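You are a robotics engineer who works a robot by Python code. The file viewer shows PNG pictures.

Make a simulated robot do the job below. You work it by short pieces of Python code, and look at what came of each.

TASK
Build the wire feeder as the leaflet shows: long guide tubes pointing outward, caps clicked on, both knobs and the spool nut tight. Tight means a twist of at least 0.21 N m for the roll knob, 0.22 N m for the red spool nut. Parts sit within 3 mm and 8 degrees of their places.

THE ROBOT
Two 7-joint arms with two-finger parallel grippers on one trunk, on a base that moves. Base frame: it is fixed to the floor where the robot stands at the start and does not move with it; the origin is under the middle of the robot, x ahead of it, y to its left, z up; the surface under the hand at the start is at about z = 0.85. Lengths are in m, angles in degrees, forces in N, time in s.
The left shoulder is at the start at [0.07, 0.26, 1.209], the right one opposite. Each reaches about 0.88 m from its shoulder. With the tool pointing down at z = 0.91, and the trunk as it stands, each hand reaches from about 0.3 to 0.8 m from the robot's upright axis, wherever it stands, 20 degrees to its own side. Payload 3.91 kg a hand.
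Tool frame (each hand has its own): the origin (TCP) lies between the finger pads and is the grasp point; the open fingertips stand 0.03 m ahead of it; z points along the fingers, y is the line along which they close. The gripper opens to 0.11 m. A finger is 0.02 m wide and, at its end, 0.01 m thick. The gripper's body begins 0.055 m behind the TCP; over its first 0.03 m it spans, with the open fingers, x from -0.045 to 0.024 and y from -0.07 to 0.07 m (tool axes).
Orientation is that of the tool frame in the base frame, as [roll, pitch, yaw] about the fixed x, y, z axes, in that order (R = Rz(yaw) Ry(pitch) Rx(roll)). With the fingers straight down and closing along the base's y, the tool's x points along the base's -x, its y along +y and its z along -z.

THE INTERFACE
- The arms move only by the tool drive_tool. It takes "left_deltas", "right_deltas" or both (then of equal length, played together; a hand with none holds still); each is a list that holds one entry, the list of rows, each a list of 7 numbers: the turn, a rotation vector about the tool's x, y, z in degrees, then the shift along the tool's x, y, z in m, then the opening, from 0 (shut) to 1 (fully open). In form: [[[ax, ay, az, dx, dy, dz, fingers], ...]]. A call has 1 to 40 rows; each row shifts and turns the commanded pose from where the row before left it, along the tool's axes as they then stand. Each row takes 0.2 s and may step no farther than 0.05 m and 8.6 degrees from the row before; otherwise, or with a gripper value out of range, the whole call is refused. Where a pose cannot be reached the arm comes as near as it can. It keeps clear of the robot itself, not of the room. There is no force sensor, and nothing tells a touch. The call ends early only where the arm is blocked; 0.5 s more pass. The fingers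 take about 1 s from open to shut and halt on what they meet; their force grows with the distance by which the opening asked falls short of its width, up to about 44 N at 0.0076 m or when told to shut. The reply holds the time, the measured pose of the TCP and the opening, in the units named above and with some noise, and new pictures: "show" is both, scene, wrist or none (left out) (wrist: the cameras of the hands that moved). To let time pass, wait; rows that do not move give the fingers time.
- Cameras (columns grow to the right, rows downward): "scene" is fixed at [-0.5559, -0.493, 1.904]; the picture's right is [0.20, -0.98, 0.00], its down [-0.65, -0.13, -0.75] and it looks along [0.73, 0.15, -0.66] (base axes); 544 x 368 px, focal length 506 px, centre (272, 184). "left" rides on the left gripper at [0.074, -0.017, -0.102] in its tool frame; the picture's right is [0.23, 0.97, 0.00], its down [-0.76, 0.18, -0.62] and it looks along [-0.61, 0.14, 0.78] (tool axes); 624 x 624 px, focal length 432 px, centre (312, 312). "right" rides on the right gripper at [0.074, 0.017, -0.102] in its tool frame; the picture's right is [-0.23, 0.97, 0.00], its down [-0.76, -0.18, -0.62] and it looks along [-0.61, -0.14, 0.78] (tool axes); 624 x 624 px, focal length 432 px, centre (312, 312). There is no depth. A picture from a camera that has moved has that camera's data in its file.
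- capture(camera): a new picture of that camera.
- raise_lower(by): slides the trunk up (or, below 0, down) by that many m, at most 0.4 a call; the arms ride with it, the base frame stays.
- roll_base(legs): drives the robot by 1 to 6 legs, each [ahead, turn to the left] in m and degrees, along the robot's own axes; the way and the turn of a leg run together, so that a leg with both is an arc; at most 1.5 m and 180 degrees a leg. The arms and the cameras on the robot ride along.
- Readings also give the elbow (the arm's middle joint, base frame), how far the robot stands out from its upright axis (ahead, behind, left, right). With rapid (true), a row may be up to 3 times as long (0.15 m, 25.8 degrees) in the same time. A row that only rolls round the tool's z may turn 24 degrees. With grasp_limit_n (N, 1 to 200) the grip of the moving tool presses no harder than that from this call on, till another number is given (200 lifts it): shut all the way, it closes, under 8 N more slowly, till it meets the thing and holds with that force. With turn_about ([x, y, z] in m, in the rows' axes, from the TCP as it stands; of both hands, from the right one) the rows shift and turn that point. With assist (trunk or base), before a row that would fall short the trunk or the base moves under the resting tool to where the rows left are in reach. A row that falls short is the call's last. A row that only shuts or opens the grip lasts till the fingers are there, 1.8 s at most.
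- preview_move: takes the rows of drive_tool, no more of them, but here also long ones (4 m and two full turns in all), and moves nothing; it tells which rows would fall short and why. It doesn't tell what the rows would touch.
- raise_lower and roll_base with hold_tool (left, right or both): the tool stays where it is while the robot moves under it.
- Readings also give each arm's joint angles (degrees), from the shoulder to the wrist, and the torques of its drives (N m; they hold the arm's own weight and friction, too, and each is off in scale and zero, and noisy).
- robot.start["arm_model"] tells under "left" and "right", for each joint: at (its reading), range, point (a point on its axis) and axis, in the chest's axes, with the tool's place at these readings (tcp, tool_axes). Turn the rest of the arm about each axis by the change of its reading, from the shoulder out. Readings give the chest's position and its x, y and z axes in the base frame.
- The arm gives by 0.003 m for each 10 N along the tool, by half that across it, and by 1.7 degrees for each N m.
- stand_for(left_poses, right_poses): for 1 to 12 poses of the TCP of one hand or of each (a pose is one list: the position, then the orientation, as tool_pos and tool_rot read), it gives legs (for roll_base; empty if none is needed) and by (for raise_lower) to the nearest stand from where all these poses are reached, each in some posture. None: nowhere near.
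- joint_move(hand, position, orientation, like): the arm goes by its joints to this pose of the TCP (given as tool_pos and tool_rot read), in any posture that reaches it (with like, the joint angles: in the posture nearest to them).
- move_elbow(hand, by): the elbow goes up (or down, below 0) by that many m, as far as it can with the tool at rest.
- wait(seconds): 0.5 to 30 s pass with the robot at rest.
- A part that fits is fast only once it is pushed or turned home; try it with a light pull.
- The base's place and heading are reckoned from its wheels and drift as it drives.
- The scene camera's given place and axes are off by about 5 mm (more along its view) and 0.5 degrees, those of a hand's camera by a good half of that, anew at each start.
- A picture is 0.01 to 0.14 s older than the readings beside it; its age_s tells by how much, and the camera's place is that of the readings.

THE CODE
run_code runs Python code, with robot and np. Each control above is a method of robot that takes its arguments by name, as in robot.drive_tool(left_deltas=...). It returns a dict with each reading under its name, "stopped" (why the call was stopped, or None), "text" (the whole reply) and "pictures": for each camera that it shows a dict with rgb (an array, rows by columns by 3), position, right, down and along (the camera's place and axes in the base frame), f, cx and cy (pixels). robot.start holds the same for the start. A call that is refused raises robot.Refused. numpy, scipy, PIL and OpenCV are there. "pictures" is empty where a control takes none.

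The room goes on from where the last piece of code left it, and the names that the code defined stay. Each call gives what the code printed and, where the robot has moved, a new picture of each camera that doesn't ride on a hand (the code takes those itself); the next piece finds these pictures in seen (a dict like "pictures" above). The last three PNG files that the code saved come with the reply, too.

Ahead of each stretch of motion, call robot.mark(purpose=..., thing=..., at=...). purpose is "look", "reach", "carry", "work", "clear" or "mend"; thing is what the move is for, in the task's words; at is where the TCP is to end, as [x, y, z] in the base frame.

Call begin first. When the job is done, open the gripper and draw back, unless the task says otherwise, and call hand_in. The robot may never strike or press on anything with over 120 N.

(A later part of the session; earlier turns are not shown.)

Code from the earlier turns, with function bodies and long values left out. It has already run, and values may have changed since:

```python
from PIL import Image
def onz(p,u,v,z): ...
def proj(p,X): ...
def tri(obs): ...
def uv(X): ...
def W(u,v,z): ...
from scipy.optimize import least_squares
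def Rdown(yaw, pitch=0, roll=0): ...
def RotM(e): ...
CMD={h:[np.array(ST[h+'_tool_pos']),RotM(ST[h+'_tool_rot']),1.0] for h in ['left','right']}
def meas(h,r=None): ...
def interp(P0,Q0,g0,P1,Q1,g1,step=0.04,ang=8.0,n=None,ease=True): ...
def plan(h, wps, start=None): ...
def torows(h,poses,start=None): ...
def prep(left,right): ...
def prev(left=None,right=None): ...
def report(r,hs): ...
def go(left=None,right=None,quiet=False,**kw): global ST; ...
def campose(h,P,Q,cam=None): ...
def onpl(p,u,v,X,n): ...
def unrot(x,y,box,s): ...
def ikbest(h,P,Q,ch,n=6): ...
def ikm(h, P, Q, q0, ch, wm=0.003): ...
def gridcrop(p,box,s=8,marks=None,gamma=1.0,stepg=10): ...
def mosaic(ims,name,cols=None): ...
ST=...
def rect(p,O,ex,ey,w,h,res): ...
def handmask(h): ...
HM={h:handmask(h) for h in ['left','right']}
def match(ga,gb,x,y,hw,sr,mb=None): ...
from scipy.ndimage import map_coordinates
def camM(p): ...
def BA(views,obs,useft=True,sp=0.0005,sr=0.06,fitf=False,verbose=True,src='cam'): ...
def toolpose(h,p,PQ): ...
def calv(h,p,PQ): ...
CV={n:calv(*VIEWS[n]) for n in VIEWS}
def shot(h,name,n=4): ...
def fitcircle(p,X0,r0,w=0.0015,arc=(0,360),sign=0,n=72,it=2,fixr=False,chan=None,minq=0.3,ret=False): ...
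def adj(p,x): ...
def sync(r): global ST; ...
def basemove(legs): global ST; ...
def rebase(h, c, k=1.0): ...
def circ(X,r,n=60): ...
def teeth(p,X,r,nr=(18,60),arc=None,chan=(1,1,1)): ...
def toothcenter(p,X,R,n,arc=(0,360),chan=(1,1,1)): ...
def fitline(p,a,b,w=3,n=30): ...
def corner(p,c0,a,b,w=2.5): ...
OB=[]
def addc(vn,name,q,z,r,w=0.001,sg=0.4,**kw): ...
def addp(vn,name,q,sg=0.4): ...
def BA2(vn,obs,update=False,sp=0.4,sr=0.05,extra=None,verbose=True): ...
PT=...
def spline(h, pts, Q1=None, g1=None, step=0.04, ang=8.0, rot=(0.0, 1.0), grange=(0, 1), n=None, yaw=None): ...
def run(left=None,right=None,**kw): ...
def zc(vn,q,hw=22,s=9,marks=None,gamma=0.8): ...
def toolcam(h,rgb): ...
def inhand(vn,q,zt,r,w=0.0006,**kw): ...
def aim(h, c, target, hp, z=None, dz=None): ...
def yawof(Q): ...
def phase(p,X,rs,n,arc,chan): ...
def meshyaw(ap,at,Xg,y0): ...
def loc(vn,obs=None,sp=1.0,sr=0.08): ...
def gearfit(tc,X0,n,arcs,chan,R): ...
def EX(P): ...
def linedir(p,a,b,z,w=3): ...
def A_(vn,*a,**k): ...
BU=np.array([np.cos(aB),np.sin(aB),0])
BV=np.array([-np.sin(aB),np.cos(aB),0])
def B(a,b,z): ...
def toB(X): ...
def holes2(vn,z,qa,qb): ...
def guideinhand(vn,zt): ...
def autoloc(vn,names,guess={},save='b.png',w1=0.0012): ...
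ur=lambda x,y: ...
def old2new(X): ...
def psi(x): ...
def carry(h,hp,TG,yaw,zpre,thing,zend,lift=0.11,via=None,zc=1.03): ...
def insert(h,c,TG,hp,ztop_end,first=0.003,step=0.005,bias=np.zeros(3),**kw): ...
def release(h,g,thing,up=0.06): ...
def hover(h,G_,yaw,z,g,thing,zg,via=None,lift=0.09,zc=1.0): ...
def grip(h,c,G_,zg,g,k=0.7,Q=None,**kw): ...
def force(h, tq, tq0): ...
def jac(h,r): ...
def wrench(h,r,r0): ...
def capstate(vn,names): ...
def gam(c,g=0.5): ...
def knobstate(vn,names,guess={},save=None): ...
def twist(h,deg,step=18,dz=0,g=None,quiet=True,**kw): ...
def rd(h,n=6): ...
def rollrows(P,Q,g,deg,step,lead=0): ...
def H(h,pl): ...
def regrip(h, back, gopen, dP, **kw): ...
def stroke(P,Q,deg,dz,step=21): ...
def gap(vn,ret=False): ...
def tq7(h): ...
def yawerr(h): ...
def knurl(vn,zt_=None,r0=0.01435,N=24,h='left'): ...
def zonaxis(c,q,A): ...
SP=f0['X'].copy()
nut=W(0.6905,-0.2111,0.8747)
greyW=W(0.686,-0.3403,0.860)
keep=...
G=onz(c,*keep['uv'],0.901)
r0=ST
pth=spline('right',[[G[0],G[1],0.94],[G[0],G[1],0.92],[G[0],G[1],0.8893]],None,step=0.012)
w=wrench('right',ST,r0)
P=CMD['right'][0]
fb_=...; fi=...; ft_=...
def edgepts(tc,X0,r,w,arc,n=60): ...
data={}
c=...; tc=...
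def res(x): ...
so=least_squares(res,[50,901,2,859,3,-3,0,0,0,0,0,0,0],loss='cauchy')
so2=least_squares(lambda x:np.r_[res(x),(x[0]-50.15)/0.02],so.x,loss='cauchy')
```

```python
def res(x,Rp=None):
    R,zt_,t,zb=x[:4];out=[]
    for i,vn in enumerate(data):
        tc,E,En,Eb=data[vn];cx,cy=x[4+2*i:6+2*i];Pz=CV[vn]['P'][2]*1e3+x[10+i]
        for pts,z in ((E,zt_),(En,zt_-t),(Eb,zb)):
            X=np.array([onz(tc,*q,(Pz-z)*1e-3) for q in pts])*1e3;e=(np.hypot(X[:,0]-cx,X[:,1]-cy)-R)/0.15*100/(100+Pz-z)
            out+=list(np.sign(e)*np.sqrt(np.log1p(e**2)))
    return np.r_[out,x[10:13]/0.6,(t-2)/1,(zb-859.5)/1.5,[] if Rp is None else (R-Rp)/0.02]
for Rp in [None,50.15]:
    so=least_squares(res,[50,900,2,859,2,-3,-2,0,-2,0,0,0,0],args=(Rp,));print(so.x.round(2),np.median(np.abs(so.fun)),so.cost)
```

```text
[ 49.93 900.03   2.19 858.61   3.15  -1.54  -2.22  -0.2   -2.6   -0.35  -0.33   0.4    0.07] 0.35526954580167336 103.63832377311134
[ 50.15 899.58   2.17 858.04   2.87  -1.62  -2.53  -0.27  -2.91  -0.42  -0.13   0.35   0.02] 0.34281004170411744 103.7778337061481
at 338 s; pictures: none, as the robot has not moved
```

```python
hps=np.array([-0.0027,-0.0003,0.030])
c=CV['R42'];d=c['position']-SP;a=np.degrees(np.arctan2(d[1],d[0]))
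ft42=fitcircle(gam(c),onz(c,309.7,220,0.970),0.003,0.0006,fixr=True);print('top',toB(ft42['X']))
fw42=fitcircle(c,onz(c,312,152,0.903),0.0265,0.002,arc=(a-140,a+140));print('washer',toB(fw42['X']),fw42['r']*2e3)
fc42=fitcircle(gam(c),onz(c,310,197,0.951),0.0075,0.001,arc=(a-130,a+130),fixr=True);print('cone',toB(fc42['X']))
TG=B(-0.3,210.6,0.97)
Q1=Rdown(psi(180));D=TG-Q1@(hps*[1,1,0]);P=CMD['right'][0]
robot.mark(purpose='carry',thing='the yellow spool',at=[D[0],D[1],0.935])
pth=spline('right',[P+[0,0,0.15],W(0.45,-0.05,1.04),[D[0],D[1],1.045],[D[0],D[1],1.011]],Q1)
run(None,pth)
c=shot('right','R46');print(c['P'])
mosaic([Image.fromarray(CV[v]['rgb']).crop((0,0,624,440)).resize((936,660),Image.BICUBIC) for v in ['R42','R46']],'b.png')
```

```text
top [ -0.7  210.98 970.  ]
washer [ -0.34 210.28 903.  ] 53.565686221791026
cone [ -0.34 210.85 951.  ]
17 rows: every row is in reach
right P [ 0.4744 -0.0406  1.011 ] err mm [-1.7 -1.8  0. ] rot err [ 0.   -0.    0.26] w 0.0998 
   q [115.8, -19.0, -105.9, 92.3, -64.3, 23.2, 27.5] tq [20.93, 8.42, 6.96, -4.09, -0.11, 0.33, 0.25]
t 342.9 stopped None chest [0.0615, 0.0, 1.2092]
[ 0.4748 -0.0401  1.0114]
at 343 s; pictures: scene, b.png
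```

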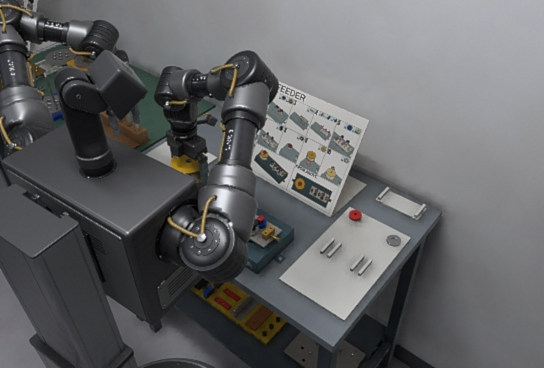

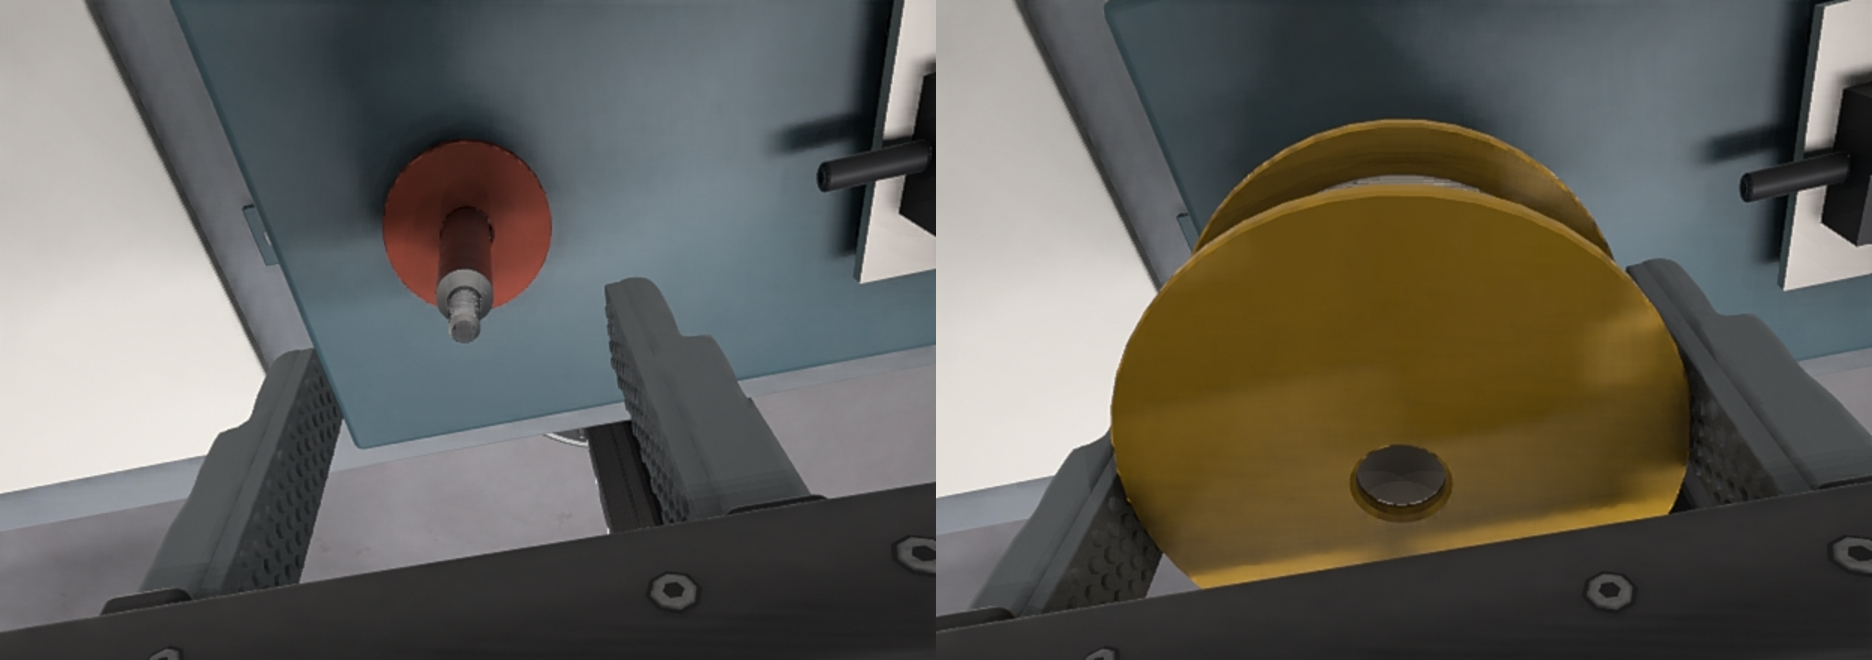

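```python
import cv2
def match(c0,c1,q,z,hw=10,sr=8):
    X=onz(c0,*q,z);q1=proj(c1,X);U=4
    g=np.arange(-hw,hw+1e-6,1/U);GX,GY=np.meshgrid(g,g)
    Xs=np.array([onz(c0,q[0]+a,q[1]+b,z) for a,b in [(0,0),(1,0),(0,1)]]);A=(proj(c1,Xs)[1:]-q1).T;Ai=np.linalg.inv(A)
    d=np.stack([GX,GY],-1)@Ai.T
    T=np.stack([map_coordinates(c0['rgb'][...,k].astype(np.float32),[q[1]+d[...,1]-.5,q[0]+d[...,0]-.5],order=3,mode='nearest') for k in range(3)],-1)
    g2=np.arange(-hw-sr,hw+sr+1e-6,1/U);GX,GY=np.meshgrid(g2,g2)
    I=np.stack([map_coordinates(c1['rgb'][...,k].astype(np.float32),[q1[1]+GY-.5,q1[0]+GX-.5],order=3,mode='nearest') for k in range(3)],-1)
    r=cv2.matchTemplate(I,T,cv2.TM_CCOEFF_NORMED);j=np.unravel_index(r.argmax(),r.shape)
    return X,q1+np.array([j[1],j[0]])/U-sr,r.max(),q1
def relloc(v0,v1,feats):
    OB[:]=[o for o in OB if o[0]!=v1]
    for k,(q,z,hw) in enumerate(feats):
        X,q1,sc,qp=match(CV[v0],CV[v1],q,z,hw);print(k,q1.round(2),(q1-qp).round(2),round(sc,3))
        if sc>0.8: PT['m%d'%k]=X;OB.append((v1,'m%d'%k,*q1,0.3))
    return loc(v1)
feats=[((573.5,187.5),0.9166,9),((549.5,118),0.927,9),((164.5,138),0.858,4),((601,142),0.9166,8)]
c=relloc('R42','R46',feats)
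tc=toolcam('right',c['rgb']);tc5=toolcam('right',CV['R45']['rgb'])
for t_ in (tc5,tc):
    print((fitcircle(t_,[-0.0027,-0.0003,-0.0095],0.05,0.0012,arc=(-45,55),fixr=True)['X']*1e3).round(2),(fitcircle(t_,[-0.0027,-0.0003,0.0295],0.05,0.0012,arc=(-45,55),fixr=True)['X']*1e3).round(2),fitcircle(t_,onz(t_,310,317,-0.009),0.0076,0.001)['uv'])
print('held',toB(c['P']+c['Q']@hps))
```

```text
0 [565.36 192.43] [ 0.   -1.75] 0.994
1 [540.5 125.2] [ 0. -2.] 0.995
2 [163.29 143.62] [-0.5 -1. ] 0.956
3 [591.72 148.23] [ 0.   -1.75] 0.995
loc R46 [-0.57  0.32  0.16 -0.02  0.01 -0.04] res [[0.0, 0.1], [-0.1, 0.0], [0.0, -0.1], [0.0, -0.1]]
[-2.67 -0.4  -9.5 ] [-2.66 -0.27 29.5 ] [310.6935 317.27  ]
[-2.61 -0.38 -9.5 ] [-2.16 -0.12 29.5 ] [310.3212 316.4172]
held [ -1.45 208.94 981.54]
at 343 s; pictures: none, as the robot has not moved
```

```python
hps=np.array([-0.0023,-0.0002,0.030]);refR=ST
TG=B(-0.3,210.7,0.97)
P=aim('right',c,TG,hps,dz=-0.006);P2=P.copy();P2[2]=CMD['right'][0][2]-(c['P'][2]-0.9885)
go(None,[dict(P=P,n=2),dict(P=P2,step=0.008)])
c=shot('right','R47');w=wrench('right',ST,refR);print(c['P'],uv(w[:3]))
c=relloc('R42','R47',feats)
print('held',toB(c['P']+c['Q']@hps))
Image.fromarray(c['rgb']).crop((0,0,624,440)).resize((1248,880),Image.BICUBIC).save('b.png')
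```

```text
offset mm (u,v,z of held point from target) [-0.72 -1.87 11.54]
right P [ 0.4749 -0.0377  0.9872] err mm [-2.7 -0.2 -0.8] rot err [-0.09  0.05  0.26] w 0.0998 
   q [113.1, -19.9, -107.8, 91.7, -63.4, 20.9, 27.4] tq [20.79, 8.15, 7.26, -3.31, -0.12, 0.35, 0.18]
t 344.5 stopped None chest [0.0616, 0.0, 1.2092]
[ 0.4757 -0.0383  0.9872] [-1.9629 -1.5705  0.3011]
0 [594.59 214.2 ] [-1.5 -1.5] 0.993
1 [571.26 142.58] [-2.5 -2. ] 0.984
2 [154.88 157.34] [ 0.   -0.75] 0.83
3 [619.68 163.44] [-8.   -4.75] 0.875
loc R47 [-0.35 -0.12  1.33 -0.05 -0.   -0.08] res [[-0.7, -0.6], [-0.1, -0.0], [-0.0, -0.1], [5.4, 2.7]]
held [ -0.7  210.48 958.54]
at 344 s; pictures: scene, b.png
```

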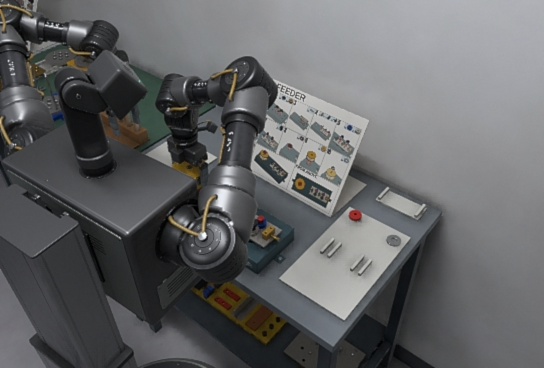

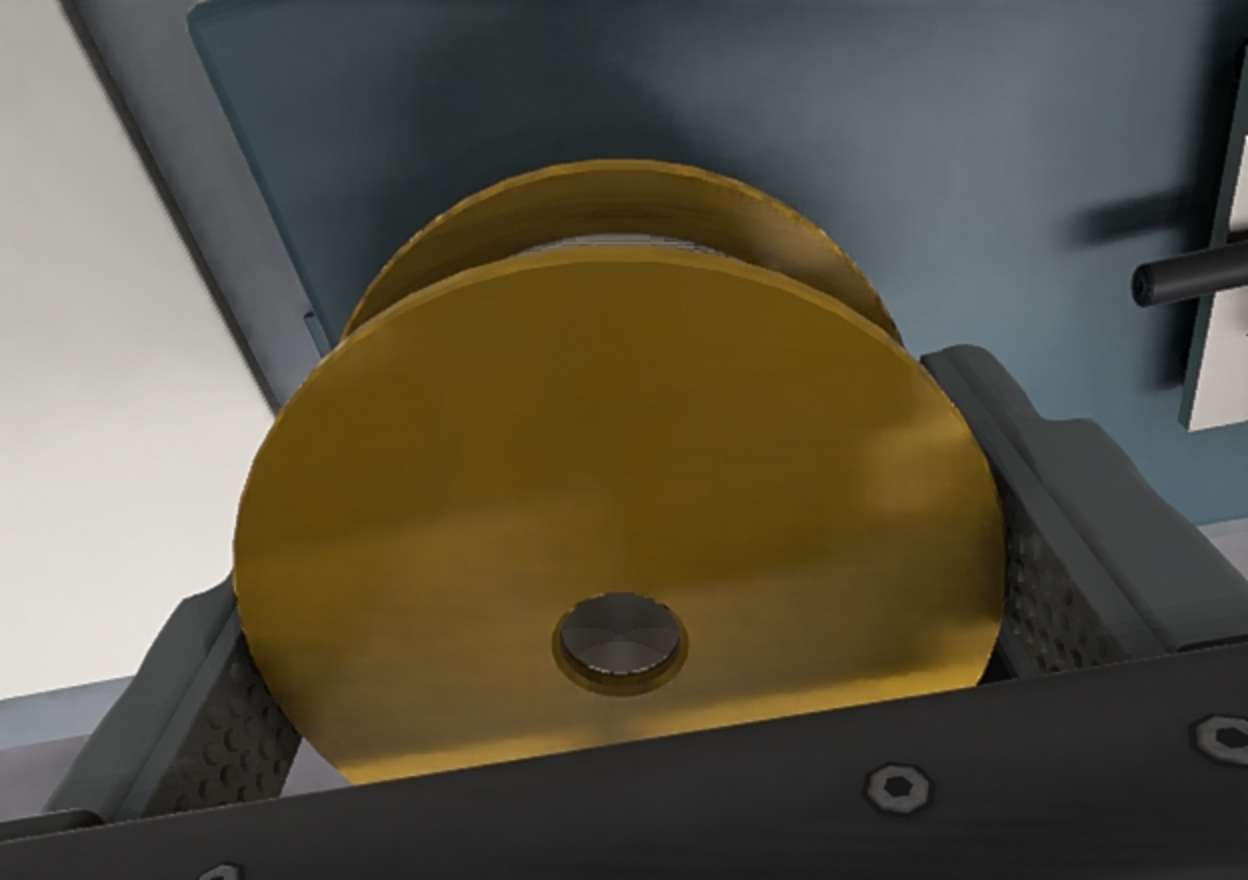

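```python
P=CMD['right'][0]+0.0002*BU;P[2]-=0.019
go(None,[dict(P=P,step=0.005)])
w=wrench('right',ST,refR);print(uv(w[:3]))
if ST['right_tool_pos'][2]-CMD['right'][0][2]<0.0025:
    P=CMD['right'][0].copy();P[2]=0.9335
    go(None,[dict(P=P,step=0.008)])
    w=wrench('right',ST,refR);print(uv(w[:3]))
c=shot('right','R48');print(c['P'])
Image.fromarray(c['rgb']).crop((0,0,624,440)).resize((1248,880),Image.BICUBIC).save('b.png')
```

```text
right P [ 0.4755 -0.0376  0.9676] err mm [-2.3  0.  -1.4] rot err [ 0.   -0.    0.26] w 0.0998 
   q [111.1, -20.6, -109.8, 91.4, -62.1, 19.0, 27.6] tq [20.7, 6.39, 6.4, -3.66, -0.05, 0.32, 0.28]
t 345.7 stopped None chest [0.0613, 0.0006, 1.2103]
[-1.5484  2.2253 -3.0811]
right P [ 0.4766 -0.0382  0.9358] err mm [-1.2 -0.6  2.3] rot err [ 0.   -0.    0.26] w 0.0998 
   q [107.2, -21.5, -112.5, 90.3, -60.9, 15.8, 27.1] tq [19.2, 5.96, 5.18, -3.12, -0.06, 0.24, 0.24]
t 347.1 stopped None chest [0.0613, 0.0006, 1.2104]
[-1.6217  1.6973 -8.0735]
[ 0.4766 -0.0382  0.9354]
at 347 s; pictures: scene, b.png
```

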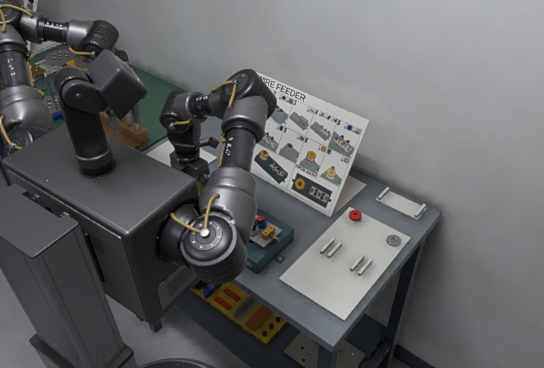

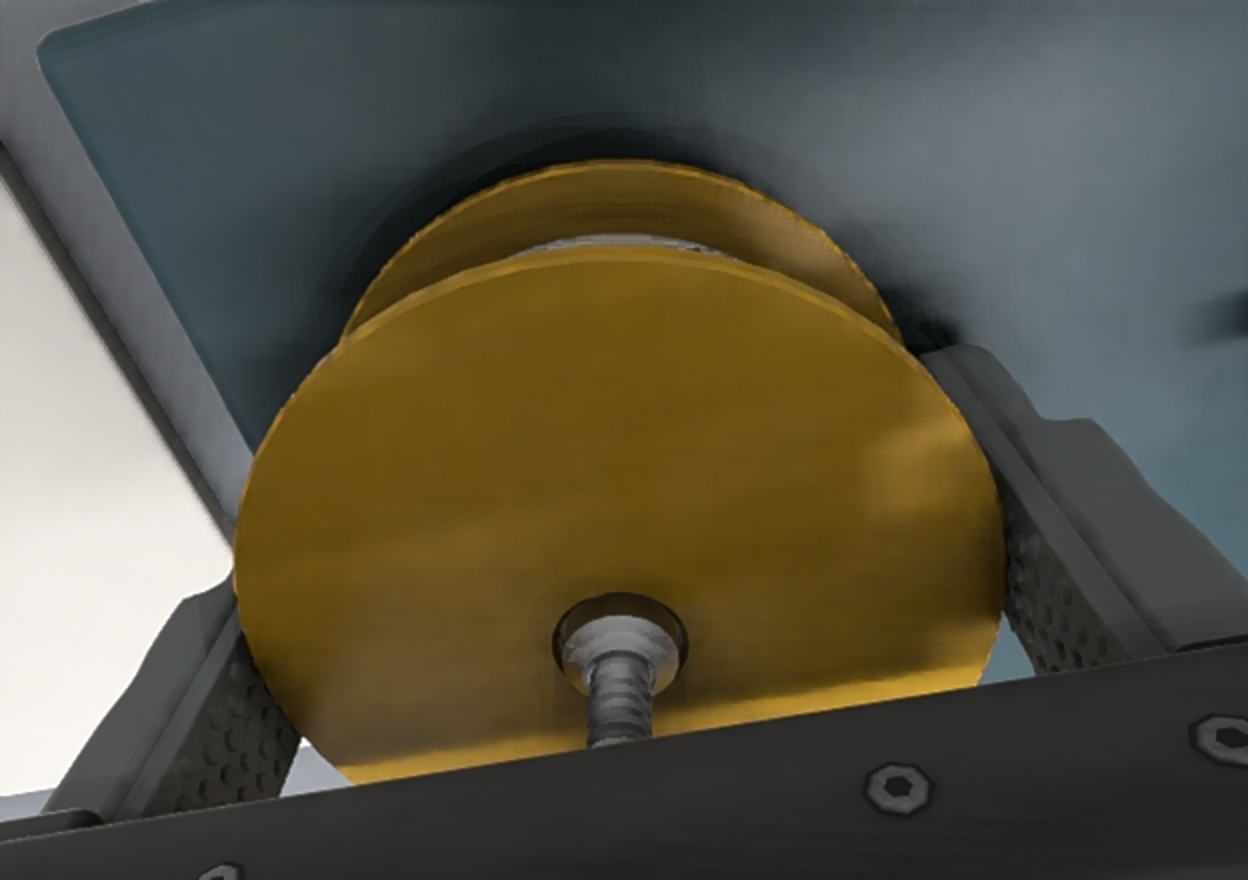

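```python
robot.mark(purpose='clear',thing='the yellow spool',at=(CMD['right'][0]+[0,0,0.08]).tolist())
go(None,[dict(g=1.0,n=2)],quiet=True)
P=CMD['right'][0]
go(None,spline('right',[P+[0,0,0.078]],None,step=0.03),quiet=True)
c=shot('right','R49');print(c['P']);Image.fromarray(c['rgb']).crop((0,0,624,440)).resize((1248,880),Image.BICUBIC).save('a.png')
robot.mark(purpose='reach',thing='the grey washer',at=[greyW[0],greyW[1],0.8885])
pth=spline('right',[W(0.46,0.11,1.025),W(0.56,-0.17,1.01),[greyW[0],greyW[1],0.985],[greyW[0],greyW[1],0.925]],Rdown(psi(180)),g1=0.48,grange=(0.2,0.7))
run(None,pth)
c=shot('right','R50');print(c['P'],proj(c,greyW));Image.fromarray(c['rgb']).crop((0,0,624,440)).resize((1248,880),Image.BICUBIC).save('b.png')
```

```text
[ 0.4766 -0.037   1.0109]
18 rows: every row is in reach
right P [ 0.4452 -0.6235  0.924 ] err mm [-0.7 -1.  -1. ] rot err [-0.27  0.14  0.36] w 0.0531 
   q [103.3, 39.5, -125.3, 73.7, -67.1, 16.9, -51.3] tq [22.76, -1.6, 4.41, -2.11, 0.0, 0.33, 0.21]
t 354.1 stopped None chest [0.0619, 0.0001, 1.2125]
[ 0.4455 -0.6229  0.9244] [308.0873 195.1857]
at 354 s; pictures: scene, a.png, b.png
```

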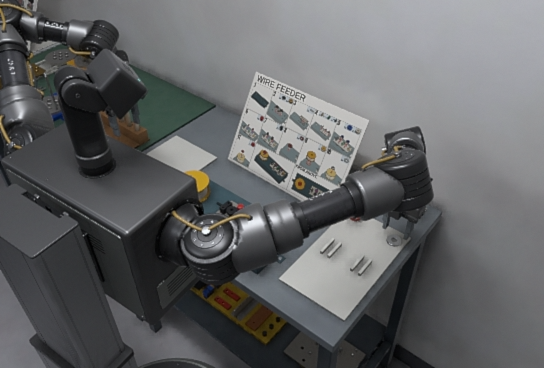

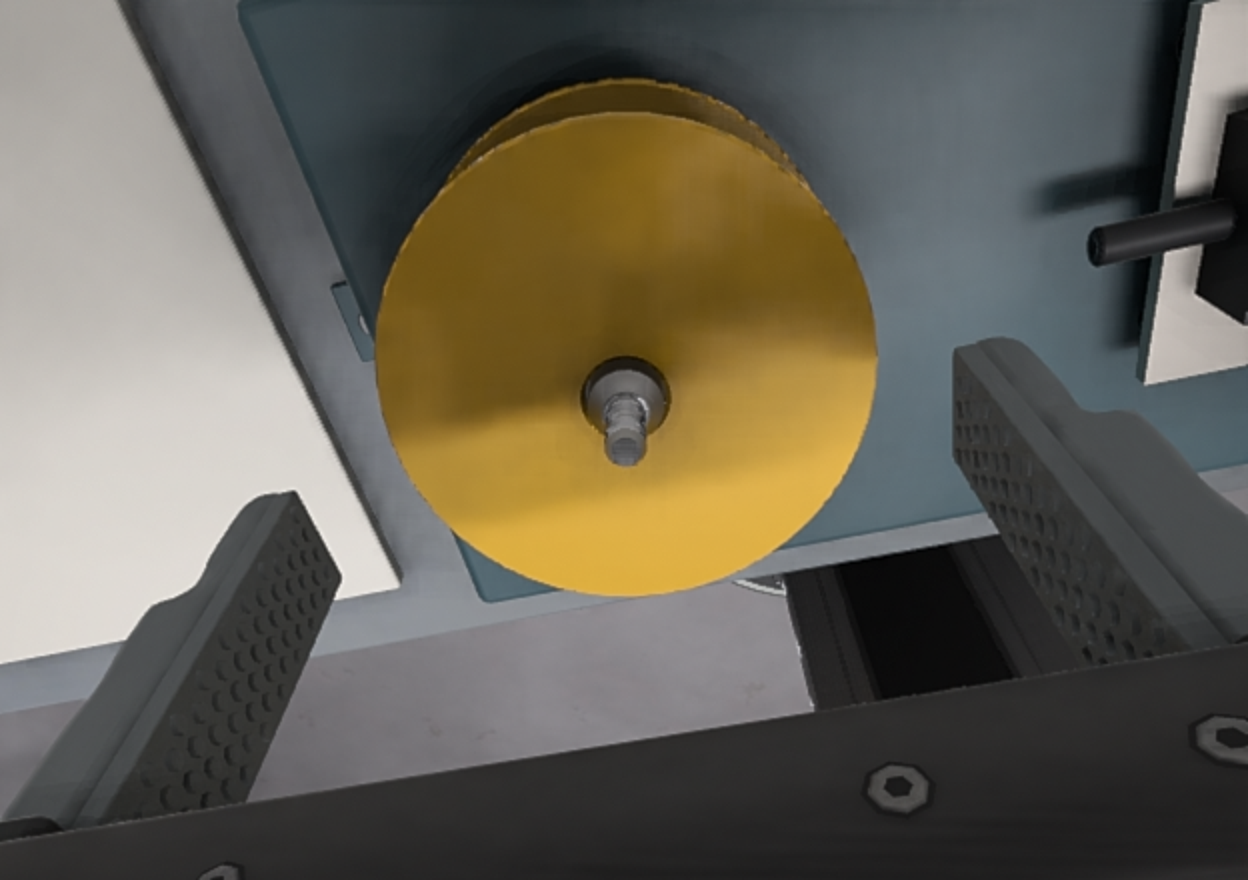

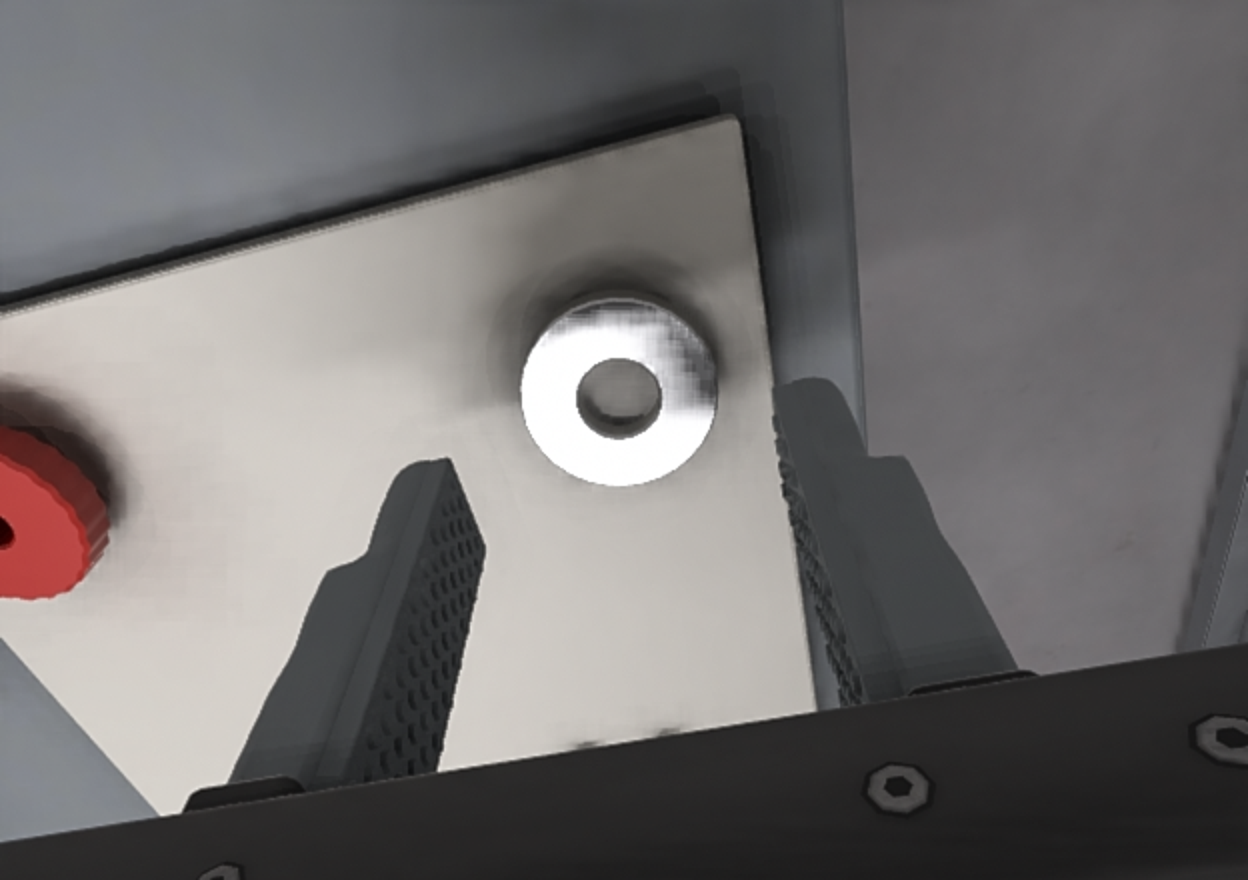

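```python
c=CV['R50'];fo=fitcircle(c,onz(c,309.5,199,0.862),0.0193,0.0015,arc=(psi(180)-180+70,psi(180)-180+290));fi=fitcircle(c,fo['X'],0.0085,0.001);print(uv(fo['X']),fo['r']*2e3,uv(fi['X']),fi['r']*2e3)
G=fi['X'].copy();r0=ST
rebase('right',c,0.7)
go(None,[dict(P=[G[0],G[1],0.8885],g=0.44,step=0.012)])
w=wrench('right',ST,r0);print(uv(w[:3]))
c=shot('right','R51');print(c['P'])
fi2=fitcircle(c,G,0.0085,0.0015);X,res_=tri([(CV['R50'],*fi['uv']),(c,*fi2['uv'])]);print(uv(X),res_,fi2['r']*2e3)
gridcrop(c,(180,140,440,320),6,[fi2['E']],0.8,20).save('a.png')
```

```text
[ 0.6848 -0.3406  0.862 ] 38.96836541580384 [ 0.6848 -0.3407  0.862 ] 17.186206558753433
right P [ 0.4444 -0.62    0.8882] err mm [-0.3  2.3 -0.3] rot err [-0.09 -0.4   0.26] w 0.0491 
   q [99.1, 39.3, -124.9, 72.5, -63.6, 15.0, -51.2] tq [21.33, -1.58, 3.67, -2.41, 0.0, 0.56, 0.18]
t 355.5 stopped None chest [0.0619, -0.0001, 1.2125]
[ 1.859  -0.7433 -2.9422]
[ 0.4456 -0.6205  0.8889]
[ 0.6901 -0.3413  0.874 ] [array([-1.2,  0. ]), array([ 1.4, -0. ])] 17.465356523489255
at 356 s; pictures: scene, a.png
```

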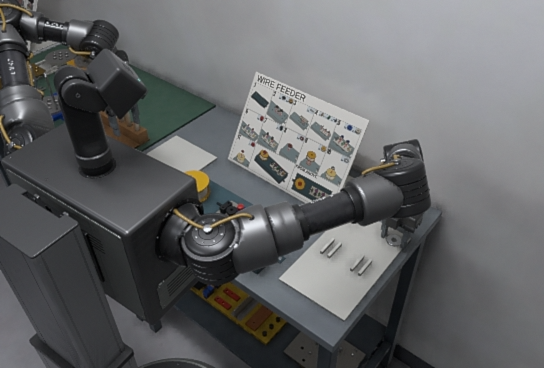

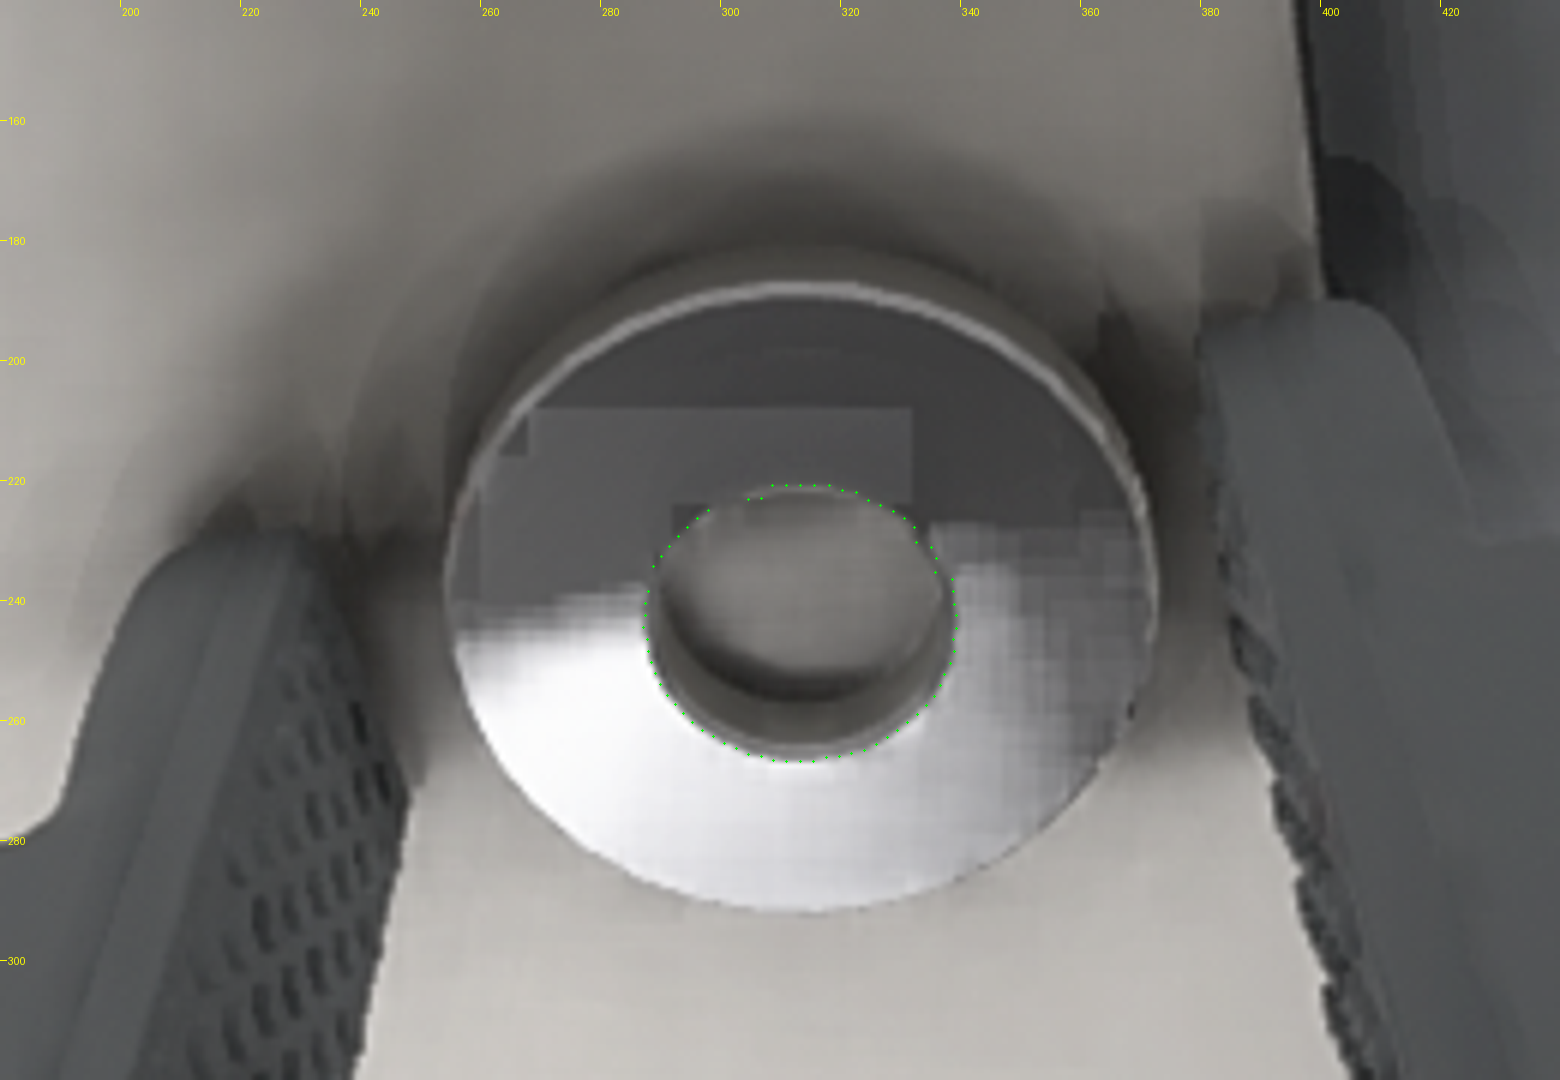

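```python
go(None,[dict(g=0.0,n=1)],grasp_limit_n=25)
c=shot('right','R52');tc=toolcam('right',c['rgb'])
for z in [0.024,0.0255,0.027]:
    fh=fitcircle(tc,onz(tc,309,244,z),0.0193,0.0015,arc=(100,260));fi=fitcircle(tc,onz(tc,309,244,z),0.0086,0.0012);print(z,(fh['X']*1e3).round(2),round(fh['r']*2e3,2),(fi['X']*1e3).round(2),round(fi['r']*2e3,2))
    if z==0.0255: hpg=fi['X'].copy();gridcrop(c,(200,160,420,310),6,[fh['E'],fi['E']],0.8,20).save('a.png')
assert 0.036<ST['right_width']<0.040
TG=B(-0.3,210.7,0.97)
Q1=Rdown(psi(180));D=TG-Q1@(hpg*[1,1,0]);P=CMD['right'][0]
robot.mark(purpose='carry',thing='the grey washer',at=[D[0],D[1],0.978])
pth=spline('right',[P+[0,0,0.09],W(0.56,-0.15,1.02),W(0.47,0.08,1.04),[D[0],D[1],1.04],[D[0],D[1],1.009]],Q1)
run(None,pth)
c=shot('right','R53');print(c['P']);Image.fromarray(c['rgb']).crop((0,0,624,440)).resize((1248,880),Image.BICUBIC).save('b.png')
```

```text
right P [ 0.4448 -0.6203  0.8881] err mm [ 0.1  2.  -0.4] rot err [-0.14 -0.27  0.46] w 0.039 
   q [99.0, 39.2, -125.0, 72.2, -63.6, 15.0, -51.3] tq [22.48, -1.68, 3.76, -2.18, -0.09, 0.43, 0.08]
t 356.8 stopped None chest [0.0619, 0.0, 1.2125]
0.024 [ 0.25  0.26 24.  ] 38.85 [-0.19  0.1  24.  ] 17.08
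0.0255 [-0.58  0.06 25.5 ] 39.32 [-1.04 -0.1  25.5 ] 17.28
0.027 [-1.41 -0.14 27.  ] 39.8 [-1.88 -0.3  27.  ] 17.49
19 rows: every row is in reach
right P [ 0.4731 -0.0389  1.0075] err mm [-1.6 -1.1 -1.5] rot err [ 0.   -0.    0.36] w 0.039 
   q [112.4, -18.7, -102.6, 91.3, -69.3, 20.7, 25.7] tq [17.68, 5.84, 5.13, -2.44, -0.03, 0.31, 0.19]
t 361.1 stopped None chest [0.0612, 0.0, 1.2094]
[ 0.4733 -0.0391  1.0081]
at 361 s; pictures: scene, a.png, b.png
```

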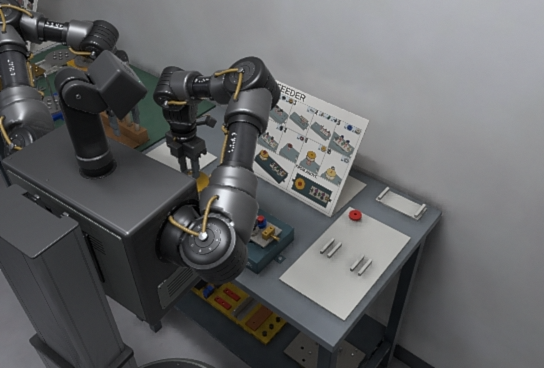

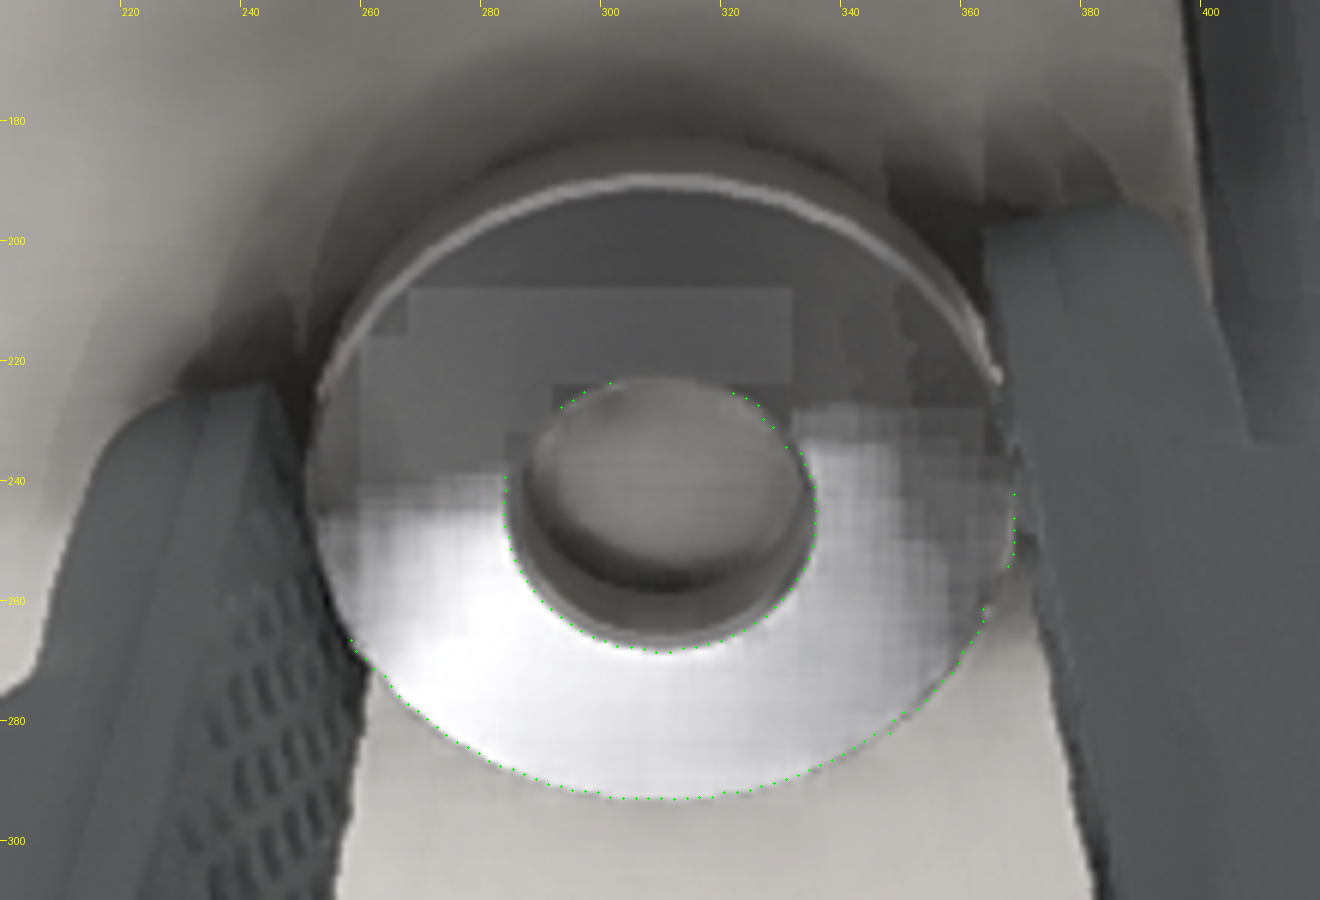

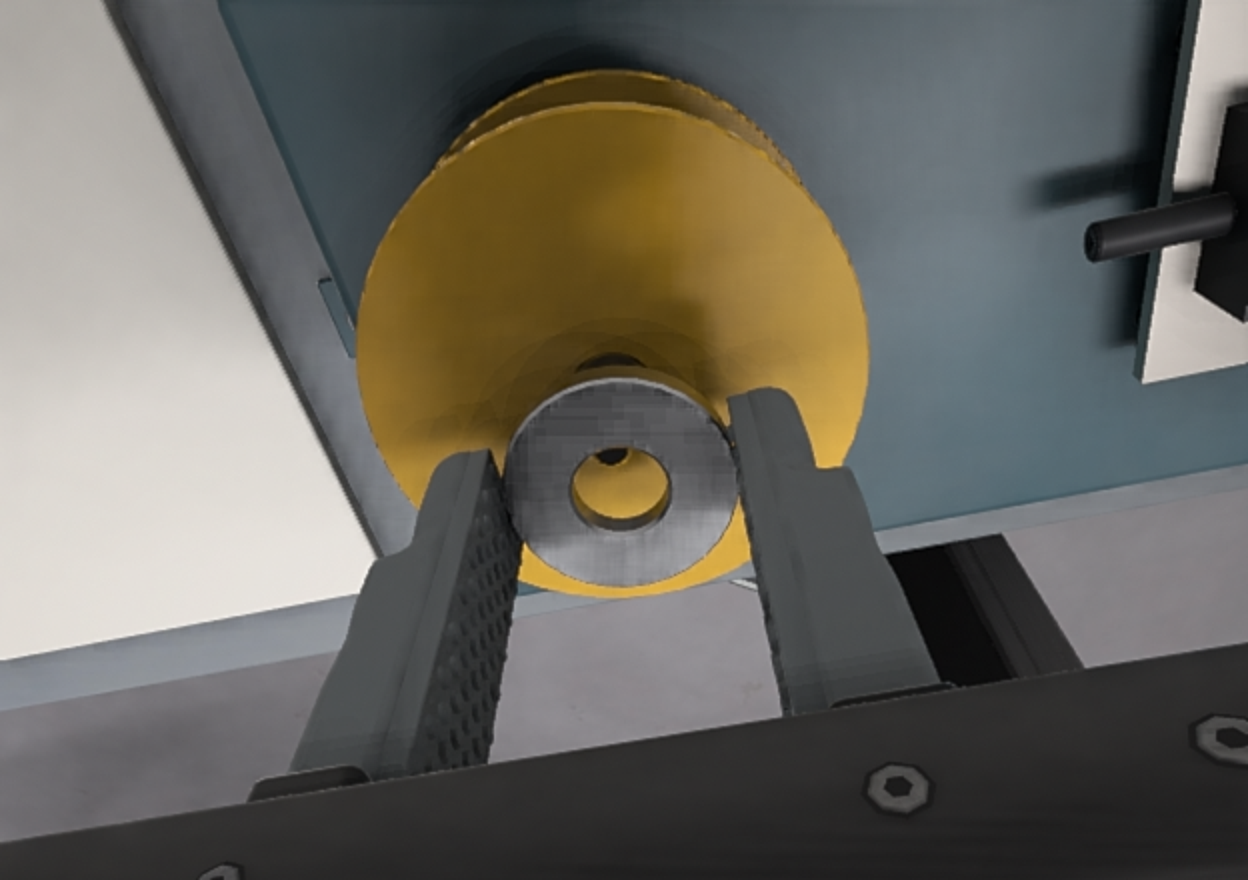

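```python
c=relloc('R42','R53',feats)
tc=toolcam('right',c['rgb']);fi=fitcircle(tc,hpg,0.0086,0.0008);print(fi['X']*1e3);hpg=fi['X'].copy()
a=psi(180)-180
f1=fitcircle(c,onz(c,305,224.5,0.970),0.003,0.0008,arc=(a+180-55,a+180+55),fixr=True);print('top',toB(f1['X']),f1['mad'])
print('held',toB(c['P']+c['Q']@hpg))
TG=B(-0.4,210.8,0.97);refR=ST
P=aim('right',c,TG,hpg,dz=-0.006);P2=P.copy();P2[2]=CMD['right'][0][2]-(c['P'][2]-0.9875)
go(None,[dict(P=P,n=2),dict(P=P2,step=0.008)])
c=shot('right','R54');c=relloc('R42','R54',feats[:3])
print('held',toB(c['P']+c['Q']@hpg))
ft=fitcircle(gam(c),np.r_[TG[:2],0.97],0.003,0.0007,fixr=True);print('top',toB(ft['X']))
mosaic([zc('R54',(310,235),70,7,None,gamma=0.7),zc('R54',(310,245),30,16,[ft['E'],proj(c,TG)],gamma=0.6)],'a.png')
```

```text
0 [571.14 190.38] [ 1.5  -2.75] 0.993
1 [546.89 121.27] [ 1.75 -3.25] 0.994
2 [161.72 140.24] [ 0.75 -2.  ] 0.935
3 [598.7  145.01] [ 1.75 -3.  ] 0.996
loc R53 [-0.46  1.08  0.44 -0.    0.01 -0.04] res [[0.1, 0.0], [-0.0, 0.0], [-0.0, -0.1], [-0.0, 0.0]]
[-1.2659 -0.124  25.5   ]
top [ -0.43 211.16 970.  ] 0.049199622814307495
held [ -2.2  209.69 983.  ]
offset mm (u,v,z of held point from target) [-1.79 -1.13 13.  ]
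right P [ 0.4768 -0.0365  0.9881] err mm [-0.   1.1  0.1] rot err [ 0.   -0.    0.36] w 0.039 
   q [110.1, -19.4, -104.4, 90.4, -68.4, 18.8, 25.3] tq [16.68, 4.52, 4.84, -3.22, -0.04, 0.46, 0.18]
t 362.3 stopped None chest [0.0611, 0.0004, 1.2102]
0 [596.67 213.41] [-2.5  -1.75] 0.99
1 [573.81 141.54] [-4.   -2.75] 0.98
2 [156.62 155.68] [-2.75 -1.25] 0.8
loc R54 [-1.86 -0.76 -0.15  0.   -0.03 -0.04] res [[-0.4, -0.2], [0.4, 0.2]]
held [ -0.22 211.15 962.75]
top [ -1.07 210.69 970.  ]
at 362 s; pictures: scene, a.png
```

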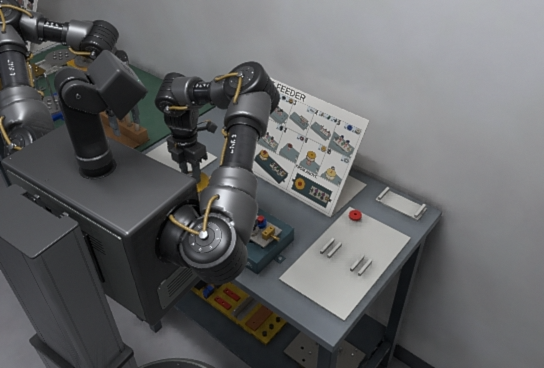

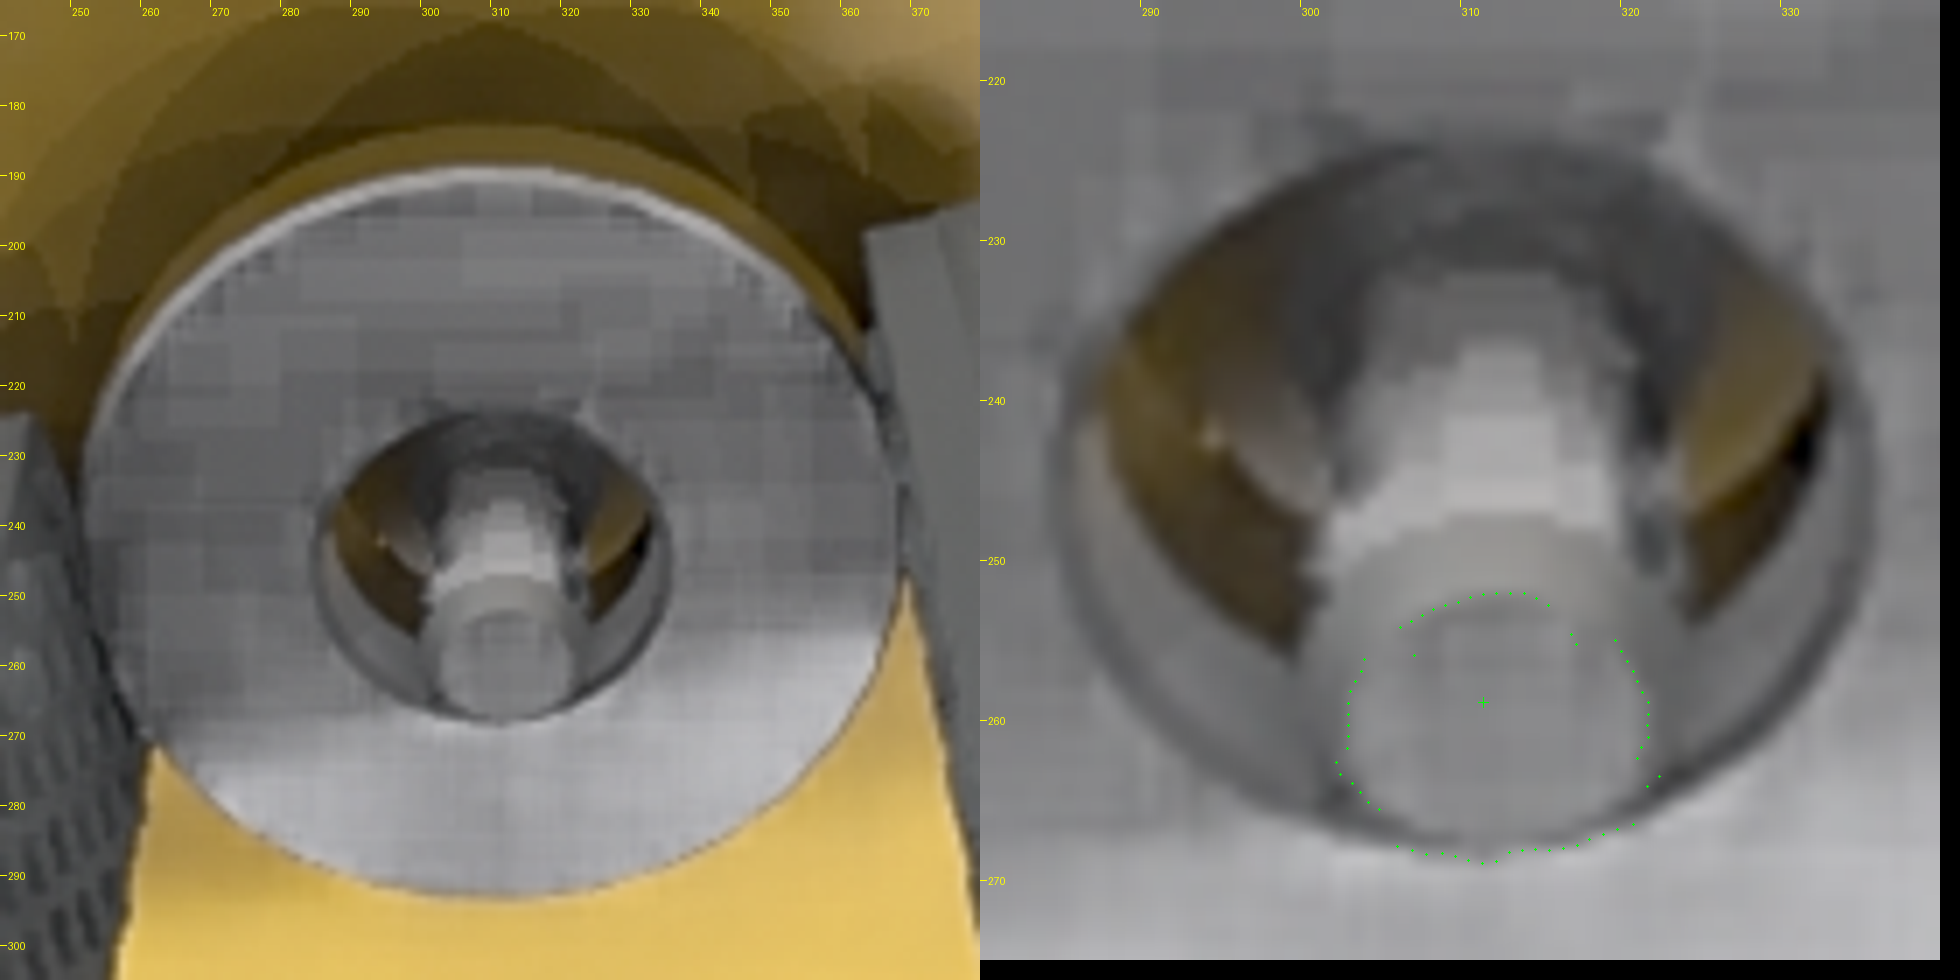

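```python
P=CMD['right'][0]-0.0005*BU-0.0006*BV;P1=P-[0,0,0.002];P2=P.copy();P2[2]=CMD['right'][0][2]-(c['P'][2]-0.9765)
go(None,[dict(P=P1,n=1),dict(P=P2,step=0.004)])
w=wrench('right',ST,refR);print(uv(w[:3]))
c=shot('right','R55');print(c['P']);tc=toolcam('right',c['rgb'])
print(fitcircle(tc,hpg,0.0196,0.0012,arc=(100,260),fixr=True)['X']*1e3,fitcircle(toolcam('right',CV['R54']['rgb']),hpg,0.0196,0.0012,arc=(100,260),fixr=True)['X']*1e3)
mosaic([zc('R55',(310,235),90,6,None,gamma=0.7)],'a.png')
ims=[]
for k,cc in CV.items():
    if k[0]!='R' or int(k[1:])<2:continue
    q=proj(cc,nut-[0,0,0.008]);d=np.linalg.norm(cc['position']-nut)
    if 10<q[0]<610 and 10<q[1]<400 and (nut-cc['position'])@cc['along']>0 and d<0.33 and HM['right'][int(q[1]),int(q[0])]>0:
        hw=int(432*0.035/((nut-cc['position'])@cc['along']));print(k,q.round(),round(d,3),round(np.degrees(np.arcsin((cc['position'][2]-nut[2])/d))))
        ims.append(zc(k,q,hw,370/(2*hw)))
mosaic(ims[:15],'b.png',5)
```

```text
right P [ 0.4749 -0.0391  0.9806] err mm [-1.2 -1.1  4.3] rot err [-0.09 -0.18  0.26] w 0.039 
   q [109.2, -19.6, -105.1, 90.3, -68.1, 17.9, 25.3] tq [14.08, 3.54, 4.01, -1.3, 0.01, 0.78, 0.22]
t 363.4 stopped None chest [0.0599, 0.0012, 1.2104]
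[-2.4419  0.9143 -7.6889]
[ 0.4756 -0.0383  0.9806]
[-0.4924 -0.0904 25.5   ] [-0.68   -0.2004 25.5   ]
R2 [ 96. 107.] 0.324 62
R7 [279. 309.] 0.259 50
R8 [282. 287.] 0.248 54
R21 [375. 329.] 0.207 47
R27 [208. 283.] 0.194 52
R28 [183. 330.] 0.169 45
at 363 s; pictures: scene, a.png, b.png
```

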